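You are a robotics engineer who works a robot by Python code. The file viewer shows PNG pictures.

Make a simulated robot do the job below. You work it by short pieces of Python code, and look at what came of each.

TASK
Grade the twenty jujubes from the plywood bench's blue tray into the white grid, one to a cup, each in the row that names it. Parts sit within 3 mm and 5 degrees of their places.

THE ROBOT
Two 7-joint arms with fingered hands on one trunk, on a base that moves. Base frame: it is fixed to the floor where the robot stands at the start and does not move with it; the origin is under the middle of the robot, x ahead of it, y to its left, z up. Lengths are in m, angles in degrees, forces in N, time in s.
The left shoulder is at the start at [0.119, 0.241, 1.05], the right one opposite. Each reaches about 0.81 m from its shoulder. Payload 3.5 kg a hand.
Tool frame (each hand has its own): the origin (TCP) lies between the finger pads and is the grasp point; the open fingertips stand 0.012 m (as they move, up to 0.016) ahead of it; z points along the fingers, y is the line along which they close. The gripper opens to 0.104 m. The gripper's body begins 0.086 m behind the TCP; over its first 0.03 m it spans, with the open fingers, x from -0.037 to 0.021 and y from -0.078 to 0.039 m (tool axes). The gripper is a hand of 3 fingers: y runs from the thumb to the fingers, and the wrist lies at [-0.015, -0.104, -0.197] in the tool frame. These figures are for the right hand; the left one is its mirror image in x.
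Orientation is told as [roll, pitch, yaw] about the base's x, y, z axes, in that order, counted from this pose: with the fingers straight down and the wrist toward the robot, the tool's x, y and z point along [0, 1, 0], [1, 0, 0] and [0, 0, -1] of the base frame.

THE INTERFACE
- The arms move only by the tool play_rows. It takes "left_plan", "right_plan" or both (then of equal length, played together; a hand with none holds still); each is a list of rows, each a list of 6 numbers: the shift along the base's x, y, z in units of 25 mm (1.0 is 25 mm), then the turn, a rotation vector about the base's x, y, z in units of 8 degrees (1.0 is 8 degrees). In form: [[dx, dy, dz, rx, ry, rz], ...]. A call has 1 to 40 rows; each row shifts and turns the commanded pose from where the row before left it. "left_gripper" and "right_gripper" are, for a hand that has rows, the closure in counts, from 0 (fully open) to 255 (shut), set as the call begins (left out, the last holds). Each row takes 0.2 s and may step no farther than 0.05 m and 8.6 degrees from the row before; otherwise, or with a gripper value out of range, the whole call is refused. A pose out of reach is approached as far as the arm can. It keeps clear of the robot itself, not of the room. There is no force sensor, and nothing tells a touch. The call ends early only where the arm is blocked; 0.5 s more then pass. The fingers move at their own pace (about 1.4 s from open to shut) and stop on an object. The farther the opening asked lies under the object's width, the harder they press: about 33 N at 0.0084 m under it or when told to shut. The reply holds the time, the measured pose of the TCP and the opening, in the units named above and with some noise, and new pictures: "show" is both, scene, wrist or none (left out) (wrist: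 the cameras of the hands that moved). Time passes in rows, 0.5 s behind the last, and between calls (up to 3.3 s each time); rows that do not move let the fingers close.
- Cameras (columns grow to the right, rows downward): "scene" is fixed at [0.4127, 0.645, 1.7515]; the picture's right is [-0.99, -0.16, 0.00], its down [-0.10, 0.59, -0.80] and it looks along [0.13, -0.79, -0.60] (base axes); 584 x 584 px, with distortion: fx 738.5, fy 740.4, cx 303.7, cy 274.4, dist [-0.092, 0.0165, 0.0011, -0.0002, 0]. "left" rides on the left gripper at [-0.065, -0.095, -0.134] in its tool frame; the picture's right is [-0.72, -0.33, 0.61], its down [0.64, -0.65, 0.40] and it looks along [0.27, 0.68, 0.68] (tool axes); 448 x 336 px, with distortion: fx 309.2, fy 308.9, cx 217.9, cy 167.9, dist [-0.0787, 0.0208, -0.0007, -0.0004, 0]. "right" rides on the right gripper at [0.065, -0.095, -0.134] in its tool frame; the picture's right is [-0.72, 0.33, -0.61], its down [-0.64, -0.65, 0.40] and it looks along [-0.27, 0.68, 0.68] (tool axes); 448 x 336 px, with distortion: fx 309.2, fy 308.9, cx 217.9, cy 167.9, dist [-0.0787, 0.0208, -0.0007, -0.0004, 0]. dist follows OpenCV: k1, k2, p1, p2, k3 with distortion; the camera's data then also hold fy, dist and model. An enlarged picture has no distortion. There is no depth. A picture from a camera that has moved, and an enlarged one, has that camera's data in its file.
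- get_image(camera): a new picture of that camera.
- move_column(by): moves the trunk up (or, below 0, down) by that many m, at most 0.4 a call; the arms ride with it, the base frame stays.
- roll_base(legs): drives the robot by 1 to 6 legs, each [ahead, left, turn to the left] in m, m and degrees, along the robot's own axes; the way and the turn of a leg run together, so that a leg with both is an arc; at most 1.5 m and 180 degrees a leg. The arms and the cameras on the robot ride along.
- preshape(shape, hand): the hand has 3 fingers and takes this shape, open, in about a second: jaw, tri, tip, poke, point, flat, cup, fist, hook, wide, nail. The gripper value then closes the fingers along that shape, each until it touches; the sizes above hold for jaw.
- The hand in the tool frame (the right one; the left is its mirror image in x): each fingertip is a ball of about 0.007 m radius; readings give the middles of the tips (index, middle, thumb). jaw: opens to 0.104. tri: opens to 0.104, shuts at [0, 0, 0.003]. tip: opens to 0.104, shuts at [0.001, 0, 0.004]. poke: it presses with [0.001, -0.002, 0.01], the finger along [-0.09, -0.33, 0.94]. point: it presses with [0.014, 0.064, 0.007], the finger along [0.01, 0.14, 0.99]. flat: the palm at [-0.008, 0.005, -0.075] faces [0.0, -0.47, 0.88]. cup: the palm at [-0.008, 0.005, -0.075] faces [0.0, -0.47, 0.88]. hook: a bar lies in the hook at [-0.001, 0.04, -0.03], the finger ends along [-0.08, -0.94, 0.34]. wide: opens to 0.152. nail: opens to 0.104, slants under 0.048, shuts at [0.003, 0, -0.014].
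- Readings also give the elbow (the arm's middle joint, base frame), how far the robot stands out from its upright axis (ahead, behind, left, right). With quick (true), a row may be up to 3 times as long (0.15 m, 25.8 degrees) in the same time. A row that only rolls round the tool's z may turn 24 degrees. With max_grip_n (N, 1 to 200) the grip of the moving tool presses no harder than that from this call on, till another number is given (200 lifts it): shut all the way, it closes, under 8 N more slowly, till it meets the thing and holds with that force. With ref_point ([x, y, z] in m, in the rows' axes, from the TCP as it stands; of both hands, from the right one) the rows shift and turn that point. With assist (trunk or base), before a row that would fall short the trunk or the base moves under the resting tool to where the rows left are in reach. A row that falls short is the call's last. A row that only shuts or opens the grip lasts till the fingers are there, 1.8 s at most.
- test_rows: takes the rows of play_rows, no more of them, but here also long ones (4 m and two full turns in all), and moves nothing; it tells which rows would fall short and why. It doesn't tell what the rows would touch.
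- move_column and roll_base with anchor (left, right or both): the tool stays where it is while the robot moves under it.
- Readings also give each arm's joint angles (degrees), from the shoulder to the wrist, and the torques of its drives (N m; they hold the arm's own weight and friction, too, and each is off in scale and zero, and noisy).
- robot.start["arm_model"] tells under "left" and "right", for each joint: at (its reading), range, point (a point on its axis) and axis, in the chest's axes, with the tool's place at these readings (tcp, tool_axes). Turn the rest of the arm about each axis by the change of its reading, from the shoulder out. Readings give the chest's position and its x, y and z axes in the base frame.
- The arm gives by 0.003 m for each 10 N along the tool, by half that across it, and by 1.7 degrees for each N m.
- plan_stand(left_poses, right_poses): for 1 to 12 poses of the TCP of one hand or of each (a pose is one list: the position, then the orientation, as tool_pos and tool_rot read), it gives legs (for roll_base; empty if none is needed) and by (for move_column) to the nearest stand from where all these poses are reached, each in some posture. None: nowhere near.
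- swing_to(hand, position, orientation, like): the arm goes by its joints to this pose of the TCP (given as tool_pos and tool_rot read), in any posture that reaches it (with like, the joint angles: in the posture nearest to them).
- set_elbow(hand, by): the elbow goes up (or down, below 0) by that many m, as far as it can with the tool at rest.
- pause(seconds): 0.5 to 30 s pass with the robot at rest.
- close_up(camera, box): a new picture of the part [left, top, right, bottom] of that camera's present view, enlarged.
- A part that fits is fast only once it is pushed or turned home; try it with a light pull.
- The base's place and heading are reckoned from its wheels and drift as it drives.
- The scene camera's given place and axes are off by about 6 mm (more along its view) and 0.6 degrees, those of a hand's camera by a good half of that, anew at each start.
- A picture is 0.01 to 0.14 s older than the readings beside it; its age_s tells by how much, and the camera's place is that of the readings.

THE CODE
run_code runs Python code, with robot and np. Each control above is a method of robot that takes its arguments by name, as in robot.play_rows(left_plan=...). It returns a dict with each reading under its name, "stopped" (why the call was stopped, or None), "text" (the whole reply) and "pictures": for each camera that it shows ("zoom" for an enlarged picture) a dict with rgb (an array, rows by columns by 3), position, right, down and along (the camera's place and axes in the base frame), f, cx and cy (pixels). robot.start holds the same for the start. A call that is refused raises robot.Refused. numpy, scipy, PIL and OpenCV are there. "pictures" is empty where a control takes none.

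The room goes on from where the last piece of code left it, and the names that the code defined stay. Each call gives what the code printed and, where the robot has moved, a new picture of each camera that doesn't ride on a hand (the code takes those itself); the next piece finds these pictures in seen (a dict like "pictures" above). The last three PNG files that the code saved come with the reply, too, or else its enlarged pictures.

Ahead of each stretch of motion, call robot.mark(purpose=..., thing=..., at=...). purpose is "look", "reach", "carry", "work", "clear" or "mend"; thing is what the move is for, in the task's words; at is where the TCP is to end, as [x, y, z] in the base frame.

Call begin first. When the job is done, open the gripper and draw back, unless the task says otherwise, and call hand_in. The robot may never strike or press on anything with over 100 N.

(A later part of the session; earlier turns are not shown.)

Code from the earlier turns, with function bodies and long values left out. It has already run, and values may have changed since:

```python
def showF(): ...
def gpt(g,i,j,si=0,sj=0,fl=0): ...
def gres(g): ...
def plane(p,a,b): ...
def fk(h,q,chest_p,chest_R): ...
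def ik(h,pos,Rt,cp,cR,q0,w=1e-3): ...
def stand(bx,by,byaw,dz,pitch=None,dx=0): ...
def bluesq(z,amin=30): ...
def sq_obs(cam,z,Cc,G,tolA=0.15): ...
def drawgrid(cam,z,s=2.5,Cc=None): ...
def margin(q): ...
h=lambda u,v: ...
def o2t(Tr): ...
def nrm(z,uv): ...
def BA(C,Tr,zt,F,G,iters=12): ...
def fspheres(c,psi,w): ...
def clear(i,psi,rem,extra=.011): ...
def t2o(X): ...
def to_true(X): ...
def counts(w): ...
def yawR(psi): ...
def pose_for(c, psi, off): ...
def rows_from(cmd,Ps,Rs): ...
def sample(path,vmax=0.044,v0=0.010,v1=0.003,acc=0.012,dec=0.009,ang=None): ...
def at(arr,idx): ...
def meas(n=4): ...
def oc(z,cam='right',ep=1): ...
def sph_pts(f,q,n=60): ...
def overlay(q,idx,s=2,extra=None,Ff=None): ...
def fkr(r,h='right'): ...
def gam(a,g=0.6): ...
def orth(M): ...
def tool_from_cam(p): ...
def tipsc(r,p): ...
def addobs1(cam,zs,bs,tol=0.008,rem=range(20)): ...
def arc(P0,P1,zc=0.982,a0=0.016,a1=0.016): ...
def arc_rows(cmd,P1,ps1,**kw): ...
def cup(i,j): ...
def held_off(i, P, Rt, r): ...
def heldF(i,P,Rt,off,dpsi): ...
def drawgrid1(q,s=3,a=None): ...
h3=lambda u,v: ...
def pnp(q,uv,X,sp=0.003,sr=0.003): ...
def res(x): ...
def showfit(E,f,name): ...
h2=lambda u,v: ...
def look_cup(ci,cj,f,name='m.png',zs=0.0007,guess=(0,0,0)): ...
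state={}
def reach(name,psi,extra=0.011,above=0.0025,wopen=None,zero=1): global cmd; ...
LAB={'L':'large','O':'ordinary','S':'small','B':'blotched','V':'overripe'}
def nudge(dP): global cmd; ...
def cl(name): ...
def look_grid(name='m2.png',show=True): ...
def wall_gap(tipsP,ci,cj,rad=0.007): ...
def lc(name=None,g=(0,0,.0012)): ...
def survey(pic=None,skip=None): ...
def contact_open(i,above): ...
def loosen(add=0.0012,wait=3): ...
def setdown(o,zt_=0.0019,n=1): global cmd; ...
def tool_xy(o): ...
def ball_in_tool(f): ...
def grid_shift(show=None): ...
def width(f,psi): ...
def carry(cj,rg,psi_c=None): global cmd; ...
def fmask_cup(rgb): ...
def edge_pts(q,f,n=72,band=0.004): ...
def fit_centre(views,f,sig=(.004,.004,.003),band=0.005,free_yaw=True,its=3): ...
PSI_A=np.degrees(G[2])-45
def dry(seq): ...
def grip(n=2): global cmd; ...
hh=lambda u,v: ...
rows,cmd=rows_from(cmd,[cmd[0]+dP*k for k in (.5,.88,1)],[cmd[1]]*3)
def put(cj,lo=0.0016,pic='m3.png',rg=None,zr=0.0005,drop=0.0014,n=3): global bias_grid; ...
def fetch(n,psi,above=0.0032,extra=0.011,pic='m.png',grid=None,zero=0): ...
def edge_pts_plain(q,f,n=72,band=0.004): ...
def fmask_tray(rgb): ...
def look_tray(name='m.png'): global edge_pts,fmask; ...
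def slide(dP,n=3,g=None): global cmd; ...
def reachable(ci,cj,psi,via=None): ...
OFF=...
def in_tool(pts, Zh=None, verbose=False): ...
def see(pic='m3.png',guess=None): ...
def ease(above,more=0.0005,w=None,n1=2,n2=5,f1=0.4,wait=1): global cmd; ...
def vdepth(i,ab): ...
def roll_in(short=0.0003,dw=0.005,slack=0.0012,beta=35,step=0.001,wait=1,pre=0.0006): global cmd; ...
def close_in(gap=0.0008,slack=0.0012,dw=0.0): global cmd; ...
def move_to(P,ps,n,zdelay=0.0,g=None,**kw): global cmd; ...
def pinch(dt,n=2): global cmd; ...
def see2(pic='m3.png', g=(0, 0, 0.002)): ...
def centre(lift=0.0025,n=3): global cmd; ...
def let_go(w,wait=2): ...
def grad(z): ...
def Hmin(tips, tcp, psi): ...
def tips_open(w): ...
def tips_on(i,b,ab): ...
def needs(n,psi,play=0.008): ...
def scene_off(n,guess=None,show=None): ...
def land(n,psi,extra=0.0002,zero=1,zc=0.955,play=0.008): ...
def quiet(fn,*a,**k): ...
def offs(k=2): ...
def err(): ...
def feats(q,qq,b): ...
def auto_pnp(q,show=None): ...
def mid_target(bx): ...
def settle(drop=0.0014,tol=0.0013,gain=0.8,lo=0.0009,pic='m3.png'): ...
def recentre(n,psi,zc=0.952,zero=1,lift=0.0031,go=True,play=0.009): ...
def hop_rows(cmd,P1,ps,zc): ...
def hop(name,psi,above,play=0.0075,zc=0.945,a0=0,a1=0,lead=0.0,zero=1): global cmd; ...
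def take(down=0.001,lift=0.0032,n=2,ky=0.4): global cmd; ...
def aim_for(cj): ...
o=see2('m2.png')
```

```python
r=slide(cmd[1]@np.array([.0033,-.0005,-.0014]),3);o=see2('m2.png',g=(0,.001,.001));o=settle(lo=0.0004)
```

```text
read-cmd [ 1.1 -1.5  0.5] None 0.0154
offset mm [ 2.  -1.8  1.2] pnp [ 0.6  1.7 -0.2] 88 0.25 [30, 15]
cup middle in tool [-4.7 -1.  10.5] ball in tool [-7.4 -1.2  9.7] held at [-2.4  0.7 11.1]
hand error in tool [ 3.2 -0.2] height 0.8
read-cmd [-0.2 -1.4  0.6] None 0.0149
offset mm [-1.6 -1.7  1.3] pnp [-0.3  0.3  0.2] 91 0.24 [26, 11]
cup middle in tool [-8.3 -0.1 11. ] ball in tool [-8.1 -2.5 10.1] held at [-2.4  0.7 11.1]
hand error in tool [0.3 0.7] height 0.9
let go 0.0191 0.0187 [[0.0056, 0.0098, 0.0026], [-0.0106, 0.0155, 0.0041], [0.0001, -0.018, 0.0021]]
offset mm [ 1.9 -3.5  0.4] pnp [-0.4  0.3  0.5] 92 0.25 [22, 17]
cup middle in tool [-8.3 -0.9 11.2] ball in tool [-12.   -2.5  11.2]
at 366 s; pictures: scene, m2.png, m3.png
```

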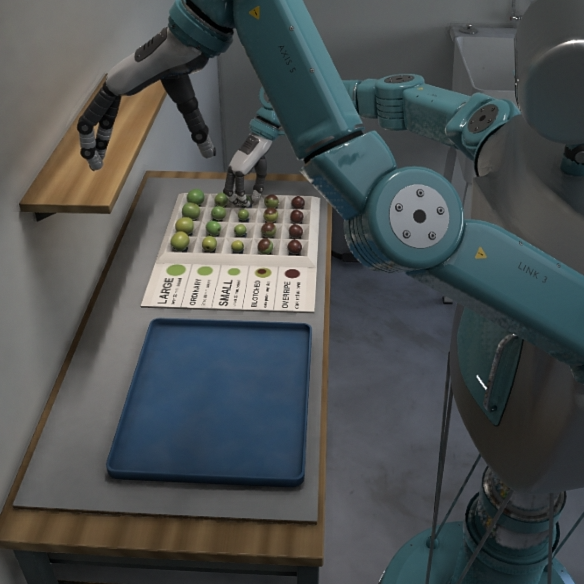

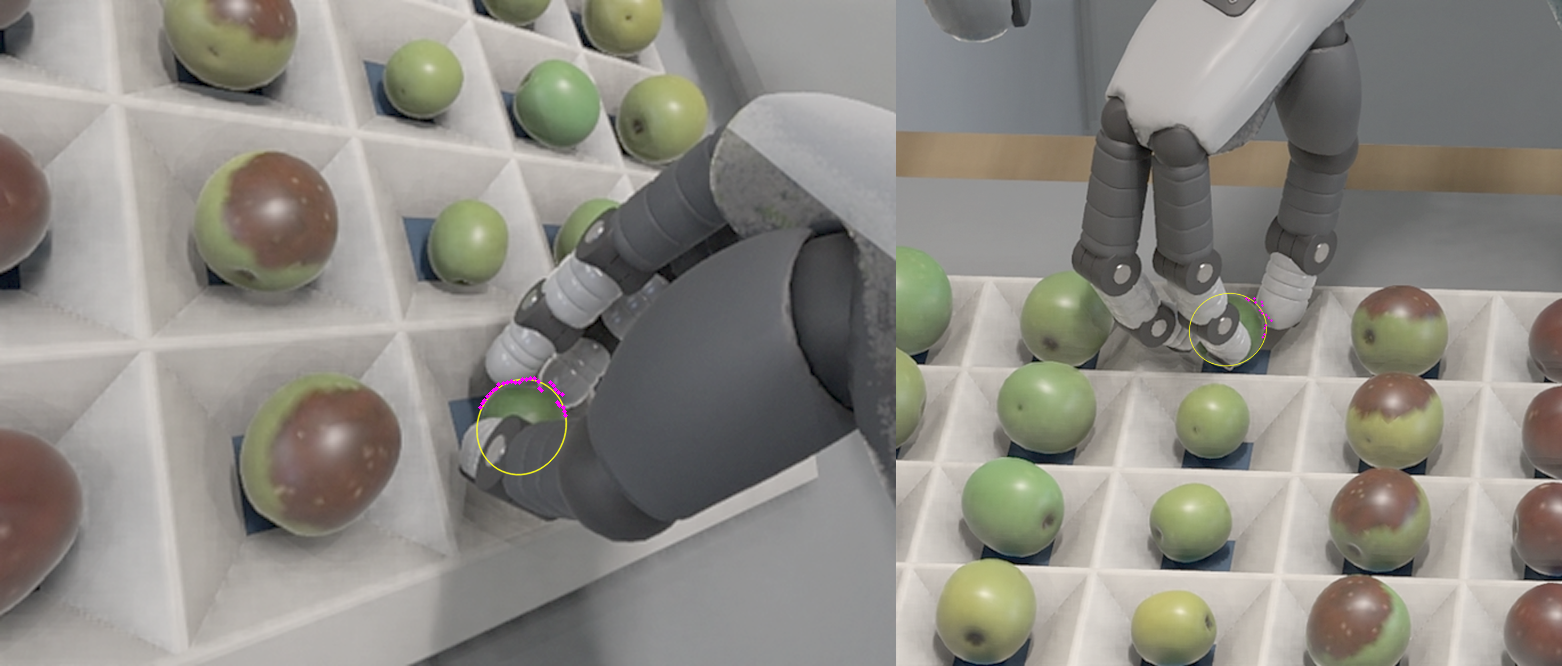

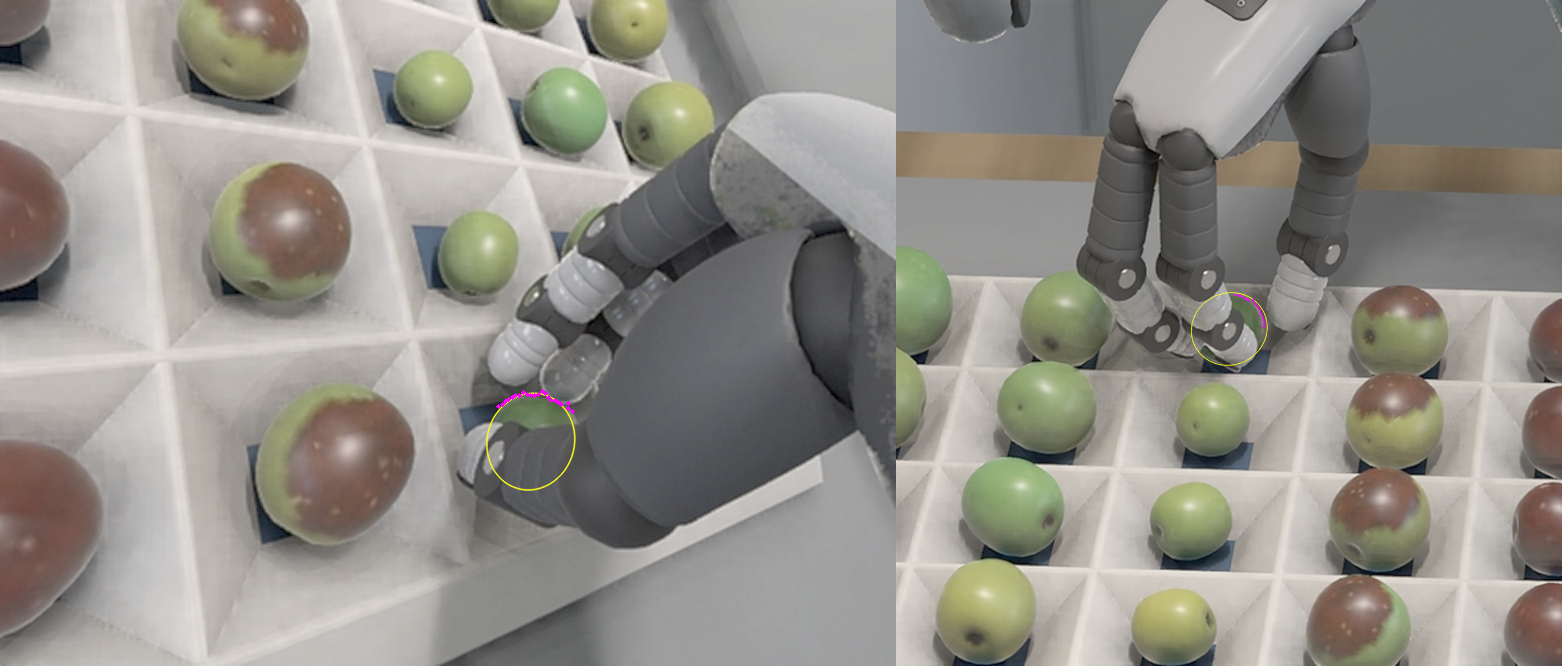

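```python
P=cmd[0]+cmd[1]@np.array([-.0095,-.002,-.022])
robot.mark(purpose='mend',thing='small jujube that rolled off the middle of its cup',at=[float(x) for x in P])
d=P-cmd[0];rows,cmd=rows_from(cmd,[cmd[0]+d*[a,a,b] for a,b in [(0,.35),(.1,.8),(.6,1),(1,1)]],[cmd[1]]*4)
r=robot.play_rows(right_plan=rows,right_gripper=counts(0.027));state['w']=0.027
o=see('m.png',guess=(2.5,-4));g_=look_grid('m2.png');print(grid_shift())
```

```text
offset mm [ 3.9 -4.7  0.4] pnp [-0.9  2.   0.8] 100 0.27 [43, 72]
cup middle in tool [ 0.2  1.8 33.7] ball in tool [-5.8  0.6 33.7]
L2 (0, 3) [-0.9 -3.1] |3.2| 56; L1 (0, 2) [-0.2 -3.6] |3.6| 45; L3 (0, 1) [ 3.5 -1.1] |3.7| 44; L4 (0, 0) [ 3.3 -2.4] |4.1| 58; B3 (3, 3) [1.5 0.8] |1.7| 60; B4 (3, 2) [-0.9 -1.8] |2.1| 47; B1 (3, 1) [-0.7 -1.5] |1.7| 49; O4 (1, 3) [-1.8 -2.8] |3.4| 59; O1 (1, 2) [-2. -5.] |5.4| 50; O2 (1, 1) [ 0.7 -3.4] |3.5| 54; O3 (1, 0) [ 0.6 -2.1] |2.2| 58; B2 (3, 0) [0.8 1.5] |1.7| 64; V1 (4, 3) [0.6 0.3] |0.7| 61; V2 (4, 2) [ 0.5 -0.3] |0.6| 51; V3 (4, 1) [ 0.1 -1.6] |1.6| 54; V4 (4, 0) [-0.6 -2.6] |2.7| 65; S1 (2, 3) [ 3.5 -4.2] |5.5| 67; S3 (2, 2) [ 1.4 -5. ] |5.2| 69; S4 (2, 1) [ 1.8 -2.8] |3.3| 72; S2 (2, 0) [ 0.6 -1.9] |2.0| 72; 
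grid moved mm [0.03 0.03] deg 0.0 n 29 med 0.06
[0. 0. 0.]
at 367 s; pictures: scene, m.png, m2.png
```

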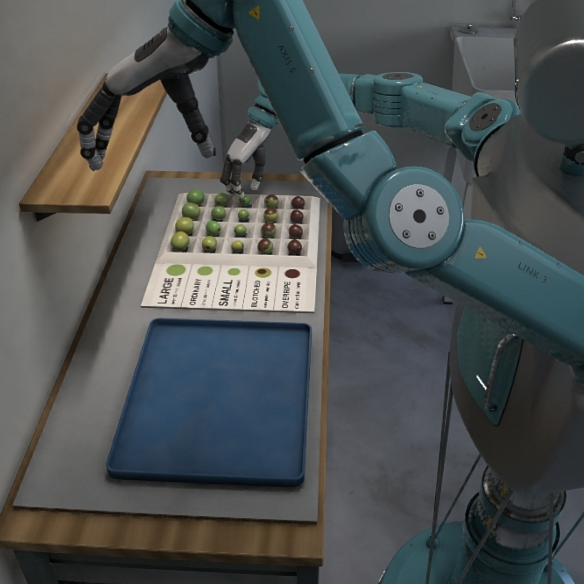

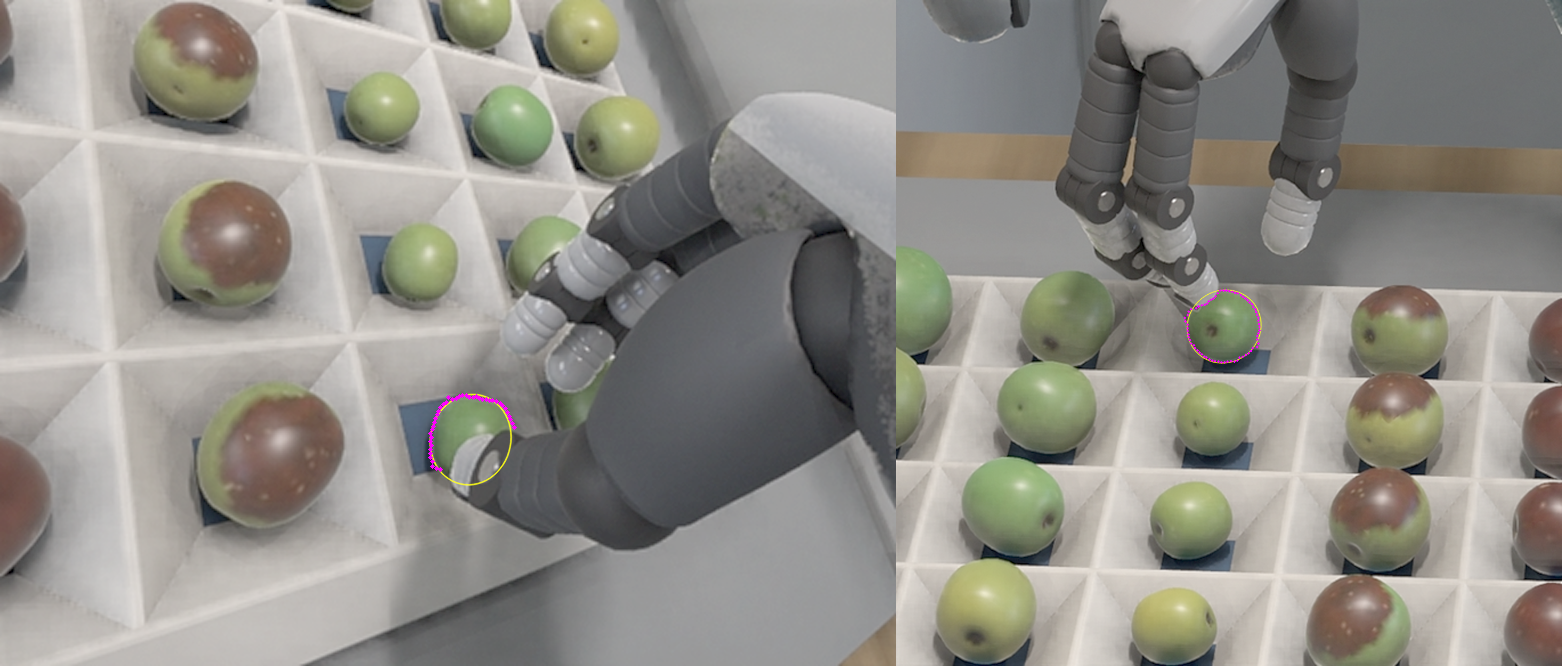

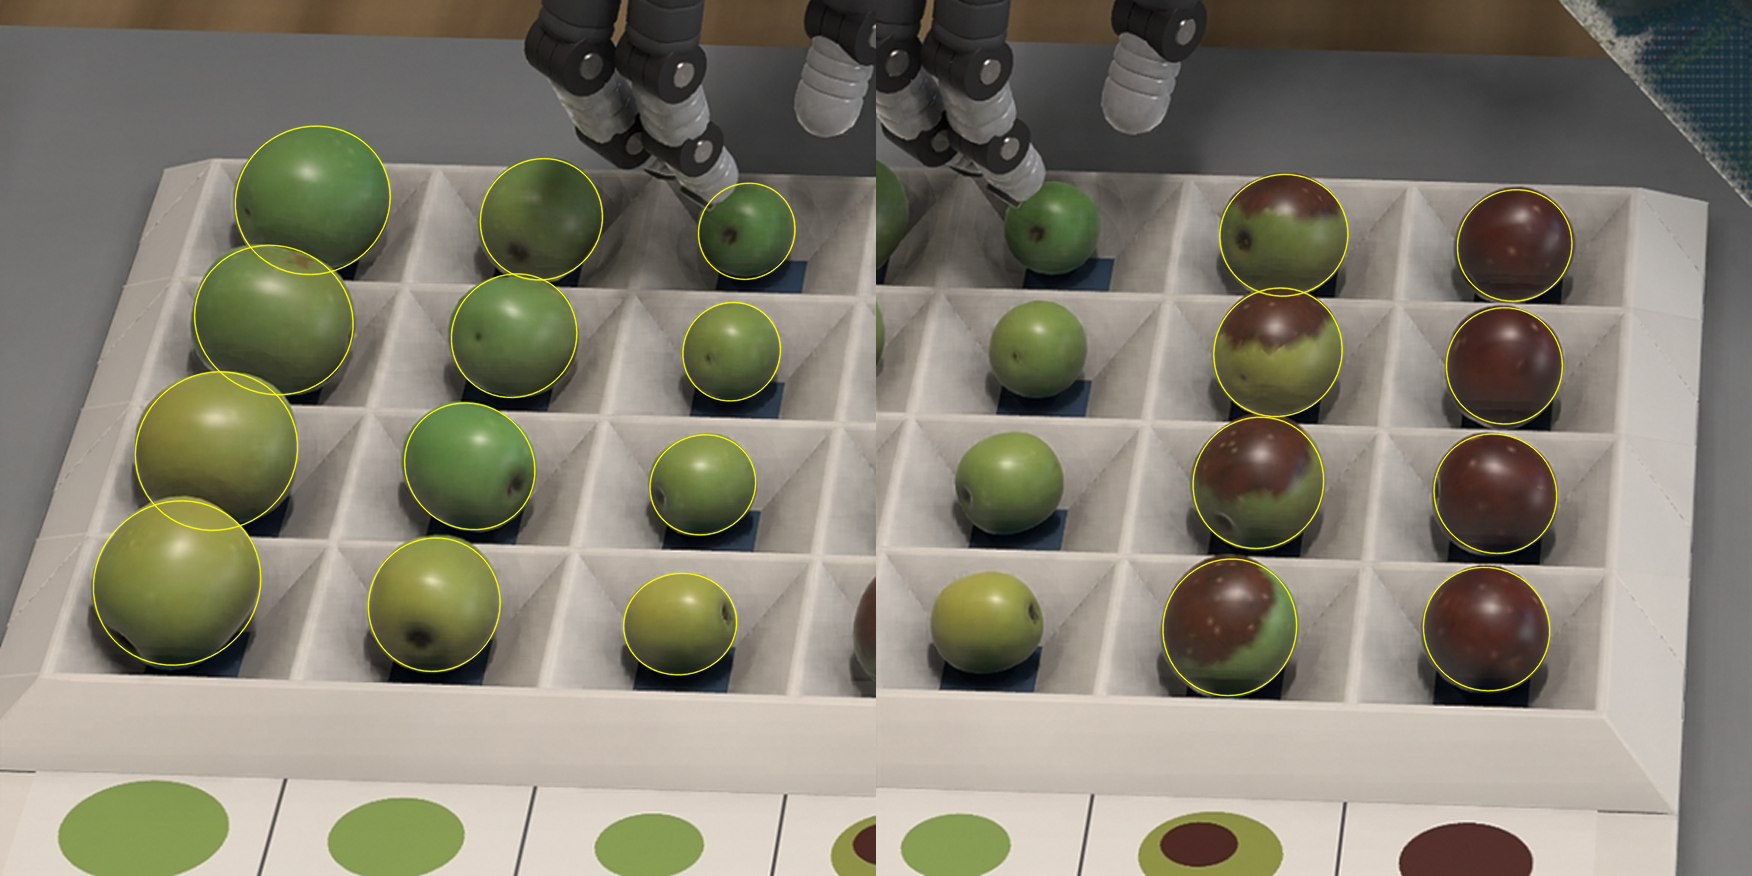

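```python
OFF.update(S1=(3.7,-4.5),S3=(1.4,-5.0),S4=(1.8,-2.8),S2=(.6,-1.9))
for n in ('S1','S3','S4','O2','O1','O4'): print(n,[(p,[float(x) for x in needs(n,p,.008)]) for p in (-10,0,6,12,20)])
bias_m=np.array([0.0,0.001,0.0003])
def aim_for(cj): return np.array([0.0,0.0012,0])
o1=land('S1',6,zc=float(cmd[0][2]),zero=0,play=0.008,extra=0.0003);o=see('m.png')
```

```text
S1 [(-10, [10.0, 6.6, 5.3]), (0, [10.0, 5.9, 4.5]), (6, [10.0, 5.2, 4.8]), (12, [10.0, 5.7, 4.9]), (20, [10.0, 6.4, 5.0])]
S3 [(-10, [9.3, 4.7, 5.3]), (0, [8.7, 3.9, 4.5]), (6, [8.0, 3.5, 4.8]), (12, [8.6, 3.8, 4.9]), (20, [9.2, 4.5, 5.0])]
S4 [(-10, [9.8, 5.2, 5.3]), (0, [9.2, 4.5, 4.5]), (6, [8.6, 3.8, 4.8]), (12, [9.2, 4.3, 4.9]), (20, [9.7, 5.0, 5.0])]
O2 [(-10, [7.1, 4.0, 4.9]), (0, [7.1, 3.4, 4.2]), (6, [7.1, 3.6, 4.5]), (12, [7.1, 3.7, 4.6]), (20, [7.1, 3.9, 4.7])]
O1 [(-10, [7.0, 4.7, 4.9]), (0, [7.0, 5.6, 4.2]), (6, [7.0, 5.9, 4.5]), (12, [7.0, 6.0, 4.6]), (20, [7.0, 5.9, 4.7])]
O4 [(-10, [7.0, 4.4, 4.9]), (0, [7.0, 5.3, 4.2]), (6, [7.0, 5.6, 4.5]), (12, [7.0, 5.7, 4.6]), (20, [7.0, 5.5, 4.7])]
hop S1 rows 13 None open 0.0225 0.0216 above 10.3 read-cmd [ 0.3 -1.5 -0.9] [41.4, 88.1, -57.0, 75.8, 98.3, -31.7, -7.1]
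offset mm [ 3.7 -5.2  0.4] pnp [0.3 1.2 1.5] 100 0.26 [53, 72]
cup middle in tool [ 4.  -2.4 12.6] ball in tool [-1.6  0.7 12.6]
L2 (0, 3) [-0.9 -3.1] |3.3| 56; L1 (0, 2) [-0.2 -3.5] |3.5| 45; L3 (0, 1) [ 3.4 -0.8] |3.5| 43; L4 (0, 0) [ 3.3 -2.3] |4.0| 58; B3 (3, 3) [1.2 0.6] |1.3| 59; B4 (3, 2) [-0.9 -1.8] |2.0| 46; B1 (3, 1) [-0.7 -1.6] |1.8| 51; O4 (1, 3) [-1.9 -3. ] |3.5| 58; O1 (1, 2) [-2.  -5.1] |5.5| 50; O2 (1, 1) [ 0.7 -3.4] |3.5| 54; O3 (1, 0) [ 0.6 -2.1] |2.2| 58; B2 (3, 0) [0.8 1.7] |1.8| 64; V1 (4, 3) [0.6 0.3] |0.7| 60; V2 (4, 2) [ 0.5 -0.3] |0.6| 51; V3 (4, 1) [ 0.1 -1.6] |1.6| 54; V4 (4, 0) [-0.6 -2.6] |2.7| 66; S1 (2, 3) [ 3.5 -5.3] |6.4| 67; S3 (2, 2) [ 1.4 -5. ] |5.2| 69; S4 (2, 1) [ 1.8 -2.8] |3.3| 72; S2 (2, 0) [ 0.5 -1.9] |2.0| 72; 
offset mm [ 3.7 -5.1  0.4] pnp [0.3 1.2 1.5] 100 0.22 [54, 72]
cup middle in tool [ 4.  -2.4 12.6] ball in tool [-1.5  0.7 12.6]
at 370 s; pictures: scene, m.png
```

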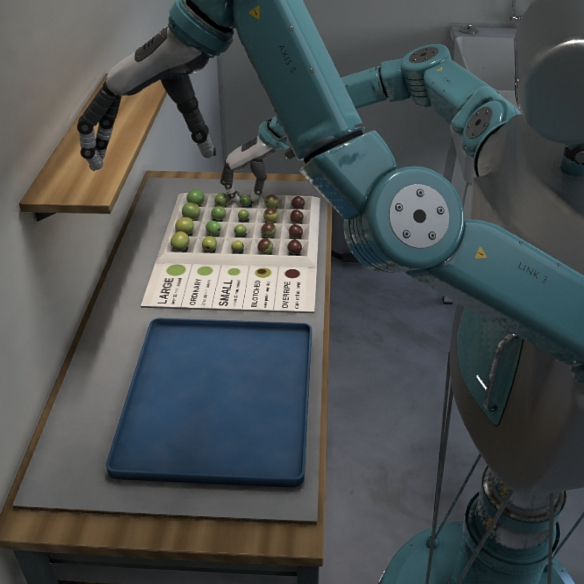

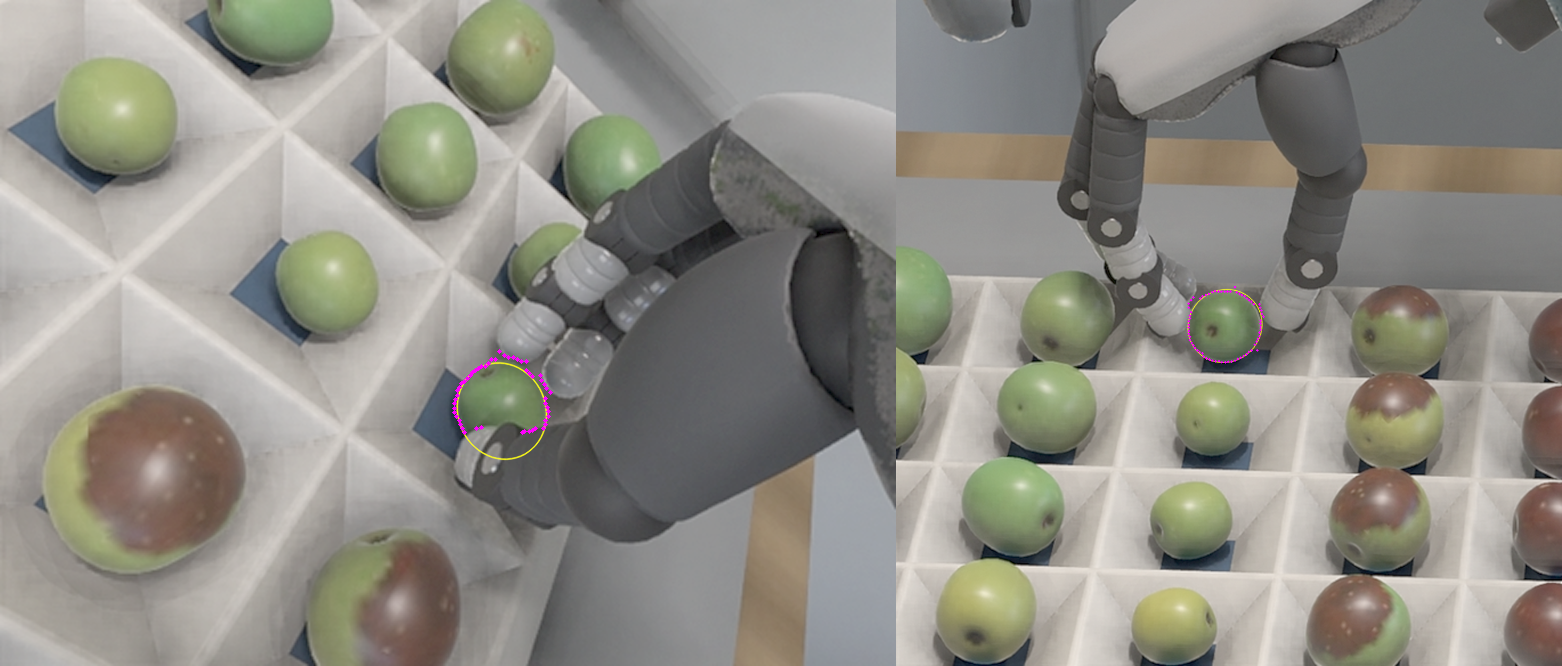

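```python
def take(down=0.001,lift=0.0032,n=2,ky=0.4):
    global cmd
    b=state['ball'];p0=np.r_[np.array([0.7,ky])*(b[:2]-[-0.0025,-0.0006]),down]
    p0[:2]*=np.abs(p0[:2])>0.0007
    bx=0.5*(b[0]-p0[0])+0.5*-0.0022;d=np.r_[0.95*(state['mid'][:2]-mid_target(bx)),down-lift]
    pts=[p0]*3+[p0+(d-p0)*[a,a,c] for a,c in [(0,1),(.4,1),(.85,1),(1,1)]]
    rows,cmd=rows_from(cmd,[cmd[0]+cmd[1]@p for p in pts],[cmd[1]]*len(pts))
    robot.mark(purpose='mend',thing=LAB[state['name'][0]]+' jujube to the middle of its cup',at=[float(x) for x in cmd[0]])
    r=robot.play_rows(right_plan=rows,right_gripper=255,max_grip_n=n);state['rg']=r
    print('take',np.round(p0*1000,1),np.round(d*1000,1),r['stopped'],r['right_grip_width'],r['right_fingertips'],'read-cmd',np.round((np.array(r['right_tool_pos'])-cmd[0])*1000,1));return r
r=slide(cmd[1]@np.array([.0006,0,.0022]),2);o=see('m.png',guess=(3.7,-5.1))
assert abs(state['ball'][0]+.0025)<.0018
r=take(down=float(np.clip(state['ball'][2]-0.0083,0,0.0025)),lift=0.0036,ky=0);o=see2('m2.png');e=err()
```

```text
read-cmd [ 0.7 -0.5  0.6] None 0.0216
offset mm [ 3.7 -5.   0.4] pnp [ 0.6  0.9 -0. ] 103 0.29 [51, 72]
cup middle in tool [ 3.3 -3.2 11.1] ball in tool [-2.1 -0.1 11.1]
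take [0.  0.  2.5] [ 6.3 -2.8 -1.1] None 0.0156 [[0.0059, 0.0139, 0.0039], [-0.0112, 0.0148, 0.003], [-0.0003, -0.0166, 0.0028]] read-cmd [-1.1 -0.8  0.1]
offset mm [-0.4  2.1  3.3] pnp [-0.5  0.5 -0.4] 98 0.24 [45, 69]
cup middle in tool [-4.5 -0.2 12.7] ball in tool [-2.4 -0.4  9.8] held at [-2.1 -0.1 11.1]
hand error in tool [-0.9  0.2] height 2.9
at 373 s; pictures: scene, m.png, m2.png
```

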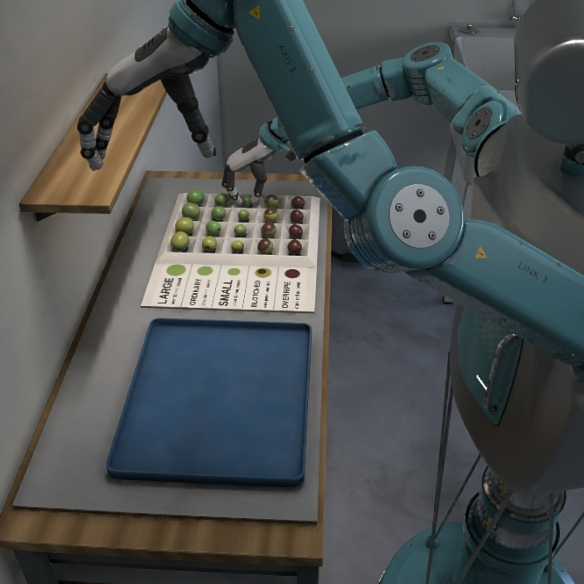

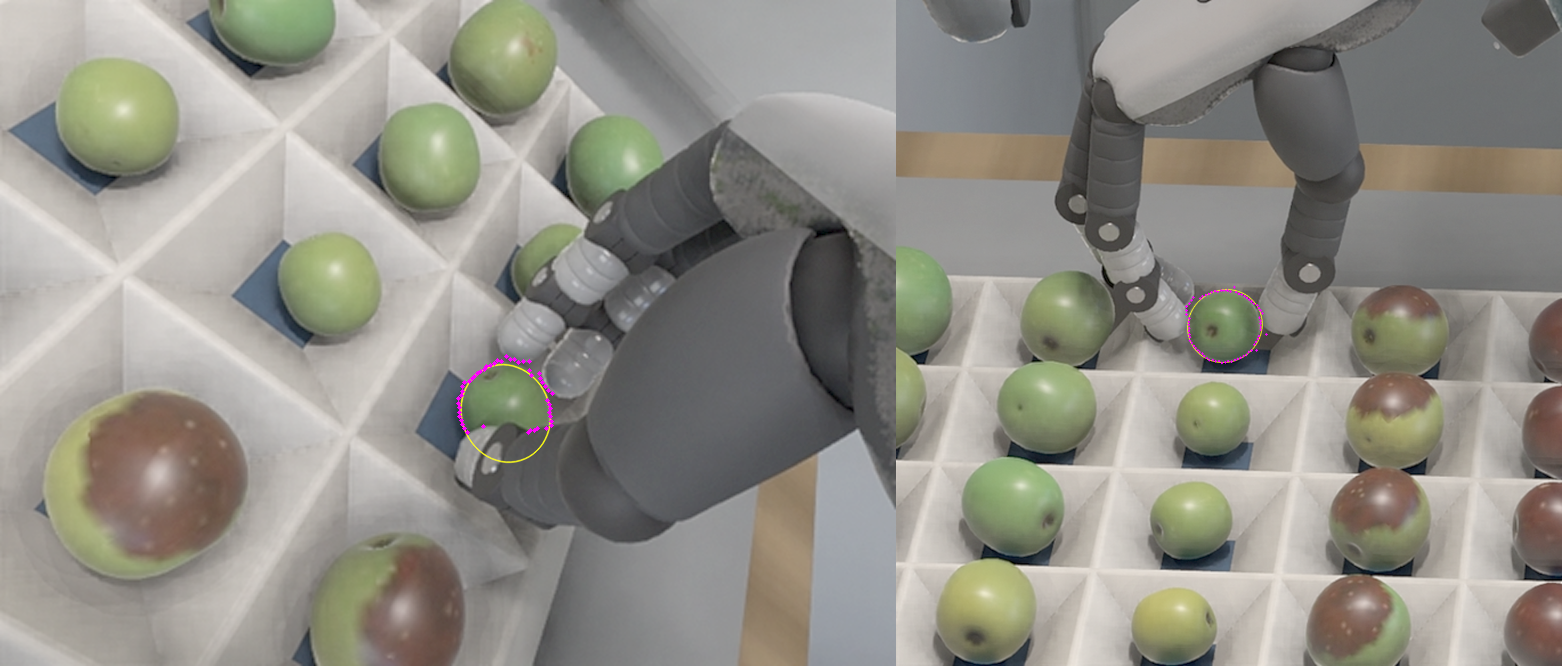

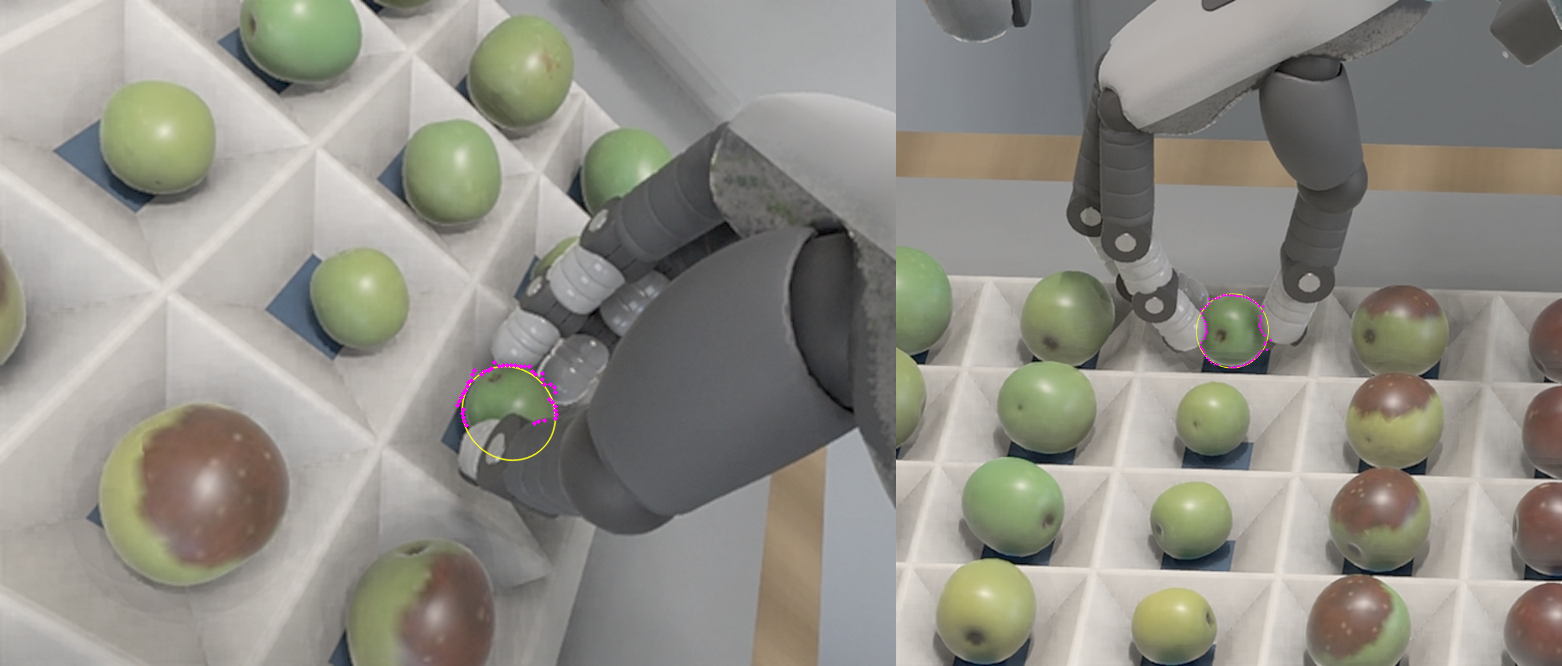

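```python
def aim_for(cj): return np.array([0.0,0.0015,0])
o=settle(drop=0.0008,lo=-0.0002);o=see(None,guess=o[:2]*1000)
```

```text
hand error in tool [-0.6  0.2] height 2.9
read-cmd [-0.4 -0.2  0.3] None 0.0157
offset mm [0.1 1.2 0.6] pnp [-0.4  0.4  0.7] 96 0.25 [45, 65]
cup middle in tool [-3.5 -0.5 10. ] ball in tool [-2.3 -0.3  9.8] held at [-2.1 -0.1 11.1]
hand error in tool [ 0.3 -0.1] height 0.2
let go 0.0187 0.0177 [[0.0063, 0.0159, 0.0044], [-0.0113, 0.0168, 0.0035], [-0.0007, -0.0186, 0.0034]]
offset mm [-0.1  1.   0.4] pnp [-0.4  0.4  0.7] 95 0.24 [46, 65]
cup middle in tool [-3.7 -0.4 10.1] ball in tool [-2.8 -0.4 10.1]
offset mm [-0.1  0.9  0.4] pnp [-0.3  0.4  0.7] 97 0.26 [47, 65]
cup middle in tool [-3.7 -0.5 10.1] ball in tool [-2.8 -0.4 10.1]
at 374 s; pictures: scene, m3.png
```

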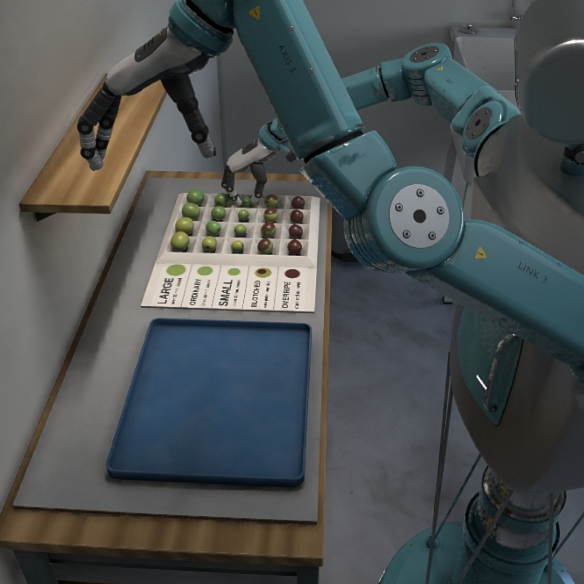

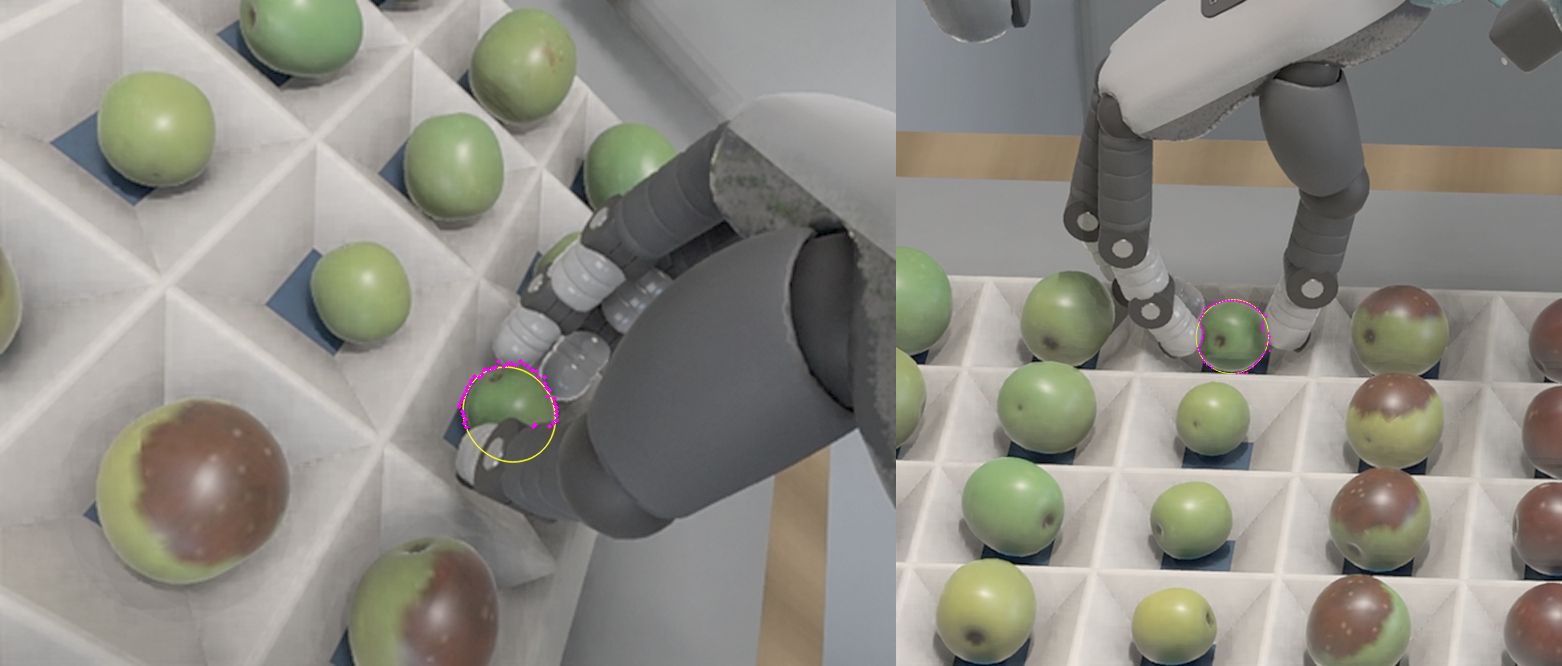

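```python
bias_m=np.array([0.0005,0.0015,0.0008])
def recentre(n,psi,zc=0.946,zero=1,lift=0.0032,play=0.009,lo=0.0,zgrip=None):
    o=see(None,guess=state['o'][:2]*1000);assert np.hypot(*o[:2])<0.0025,'last one rolled'
    o1=land(n,psi,zc=zc,zero=zero,play=play,extra=0.0003);o=see('m.png')
    assert np.hypot(*(o-o1)[:2])<0.0005 and np.hypot(*(o[:2]-np.array(OFF[n])/1000))<0.0018,'moved'
    return finish(lift,lo,zgrip)
def finish(lift=0.0032,lo=0.0,zgrip=None):
    n=state['name'];b=state['ball'];assert abs(b[0]+.0025)<.0028 and abs(b[1]+.0006)<.0032,'not centred'
    nd=needs(n,state['psi']);zg=zgrip or 0.0035+(max(nd[1],3.5)+0.6)/1000;down=float(np.clip(b[2]-zg,0,0.0036))
    take(down=down,lift=lift if down>0.001 else lift-0.001);see2('m2.png')
    assert abs(state['ball2'][0]+.0025)<.0025,'held askew'
    o=settle(drop=0.0009,lo=lo);return see(None,guess=o[:2]*1000)
o=recentre('S3',6,lo=-0.0001,zgrip=0.008)
```

```text
offset mm [-0.   1.   0.4] pnp [-0.4  0.4  0.7] 96 0.26 [47, 65]
cup middle in tool [-3.7 -0.4 10.1] ball in tool [-2.8 -0.4 10.1]
hop S3 rows 10 None open 0.0254 0.0257 above 8.8 read-cmd [-0.1 -0.8 -0.6] [40.0, 89.3, -56.2, 88.8, 79.3, -31.4, 15.9]
offset mm [ 1.5 -5.3  0.4] pnp [ 0.9  0.7 -0.1] 118 0.26 [55, 66]
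cup middle in tool [ 2.7 -1.5 12.1] ball in tool [-2.7 -0.6 12.1]
L2 (0, 3) [-0.9 -3.1] |3.2| 56; L1 (0, 2) [-0.2 -3.6] |3.6| 45; L3 (0, 1) [ 3.5 -0.9] |3.6| 43; L4 (0, 0) [ 3.3 -2.6] |4.2| 58; B3 (3, 3) [1.3 0.6] |1.4| 59; B4 (3, 2) [-1.1 -1.8] |2.1| 46; B1 (3, 1) [-0.8 -1.5] |1.7| 50; O4 (1, 3) [-2.3 -0.8] |2.4| 15; O1 (1, 2) [-2.1 -5.4] |5.8| 56; O2 (1, 1) [ 0.7 -3.4] |3.5| 54; O3 (1, 0) [ 0.6 -2.2] |2.3| 57; B2 (3, 0) [0.8 1.6] |1.8| 64; V1 (4, 3) [0.6 0.4] |0.7| 60; V2 (4, 2) [ 0.5 -0.2] |0.5| 51; V3 (4, 1) [ 0.1 -1.6] |1.6| 54; V4 (4, 0) [-0.6 -2.4] |2.5| 67; S1 (2, 3) [-0.2  1.4] |1.4| 61; S3 (2, 2) [ 1.3 -5.5] |5.7| 63; S4 (2, 1) [ 1.8 -2.9] |3.4| 72; S2 (2, 0) [ 0.6 -1.9] |2.0| 72; 
offset mm [ 1.5 -5.3  0.4] pnp [ 1.   0.7 -0.1] 118 0.27 [54, 66]
cup middle in tool [ 2.7 -1.6 12.1] ball in tool [-2.7 -0.6 12.1]
take [-0.  -0.   3.6] [ 6.3 -1.1  0.4] None 0.0179 [[0.0059, 0.0141, 0.0044], [-0.0124, 0.0165, 0.0037], [0.0006, -0.017, 0.004]] read-cmd [ 0.6 -2.1  0.9]
offset mm [ 1.3 -0.9  3. ] pnp [0.8 1.7 0.3] 112 0.28 [46, 67]
cup middle in tool [-2.1 -1.3 11.2] ball in tool [-3.1 -0.1  8.6] held at [-2.7 -0.6 12.1]
hand error in tool [ 2.5 -1. ] height 2.6
read-cmd [ 0.7 -0.6  0.4] None 0.0179
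offset mm [-0.5  2.   2.5] pnp [-0.4  2.2  1.1] 108 0.23 [46, 72]
cup middle in tool [-4.8  0.1 10.6] ball in tool [-2.7 -0.2  8.5] held at [-2.7 -0.6 12.1]
hand error in tool [-0.6  0.4] height 2.1
let go 0.0195 0.0194 [[0.0063, 0.0144, 0.0045], [-0.0124, 0.0167, 0.0039], [0.0002, -0.0179, 0.0028]]
offset mm [-0.2  1.5  0.4] pnp [-1.1  1.7  1.2] 108 0.28 [44, 68]
cup middle in tool [-5.5  0.  10.4] ball in tool [-4.  -0.  10.4]
offset mm [-0.3  1.3  0.4] pnp [-1.   1.8  1.1] 105 0.26 [44, 67]
cup middle in tool [-5.5  0.1 10.4] ball in tool [-4.1 -0.1 10.4]
at 380 s; pictures: scene, m.png, m2.png, m3.png
```

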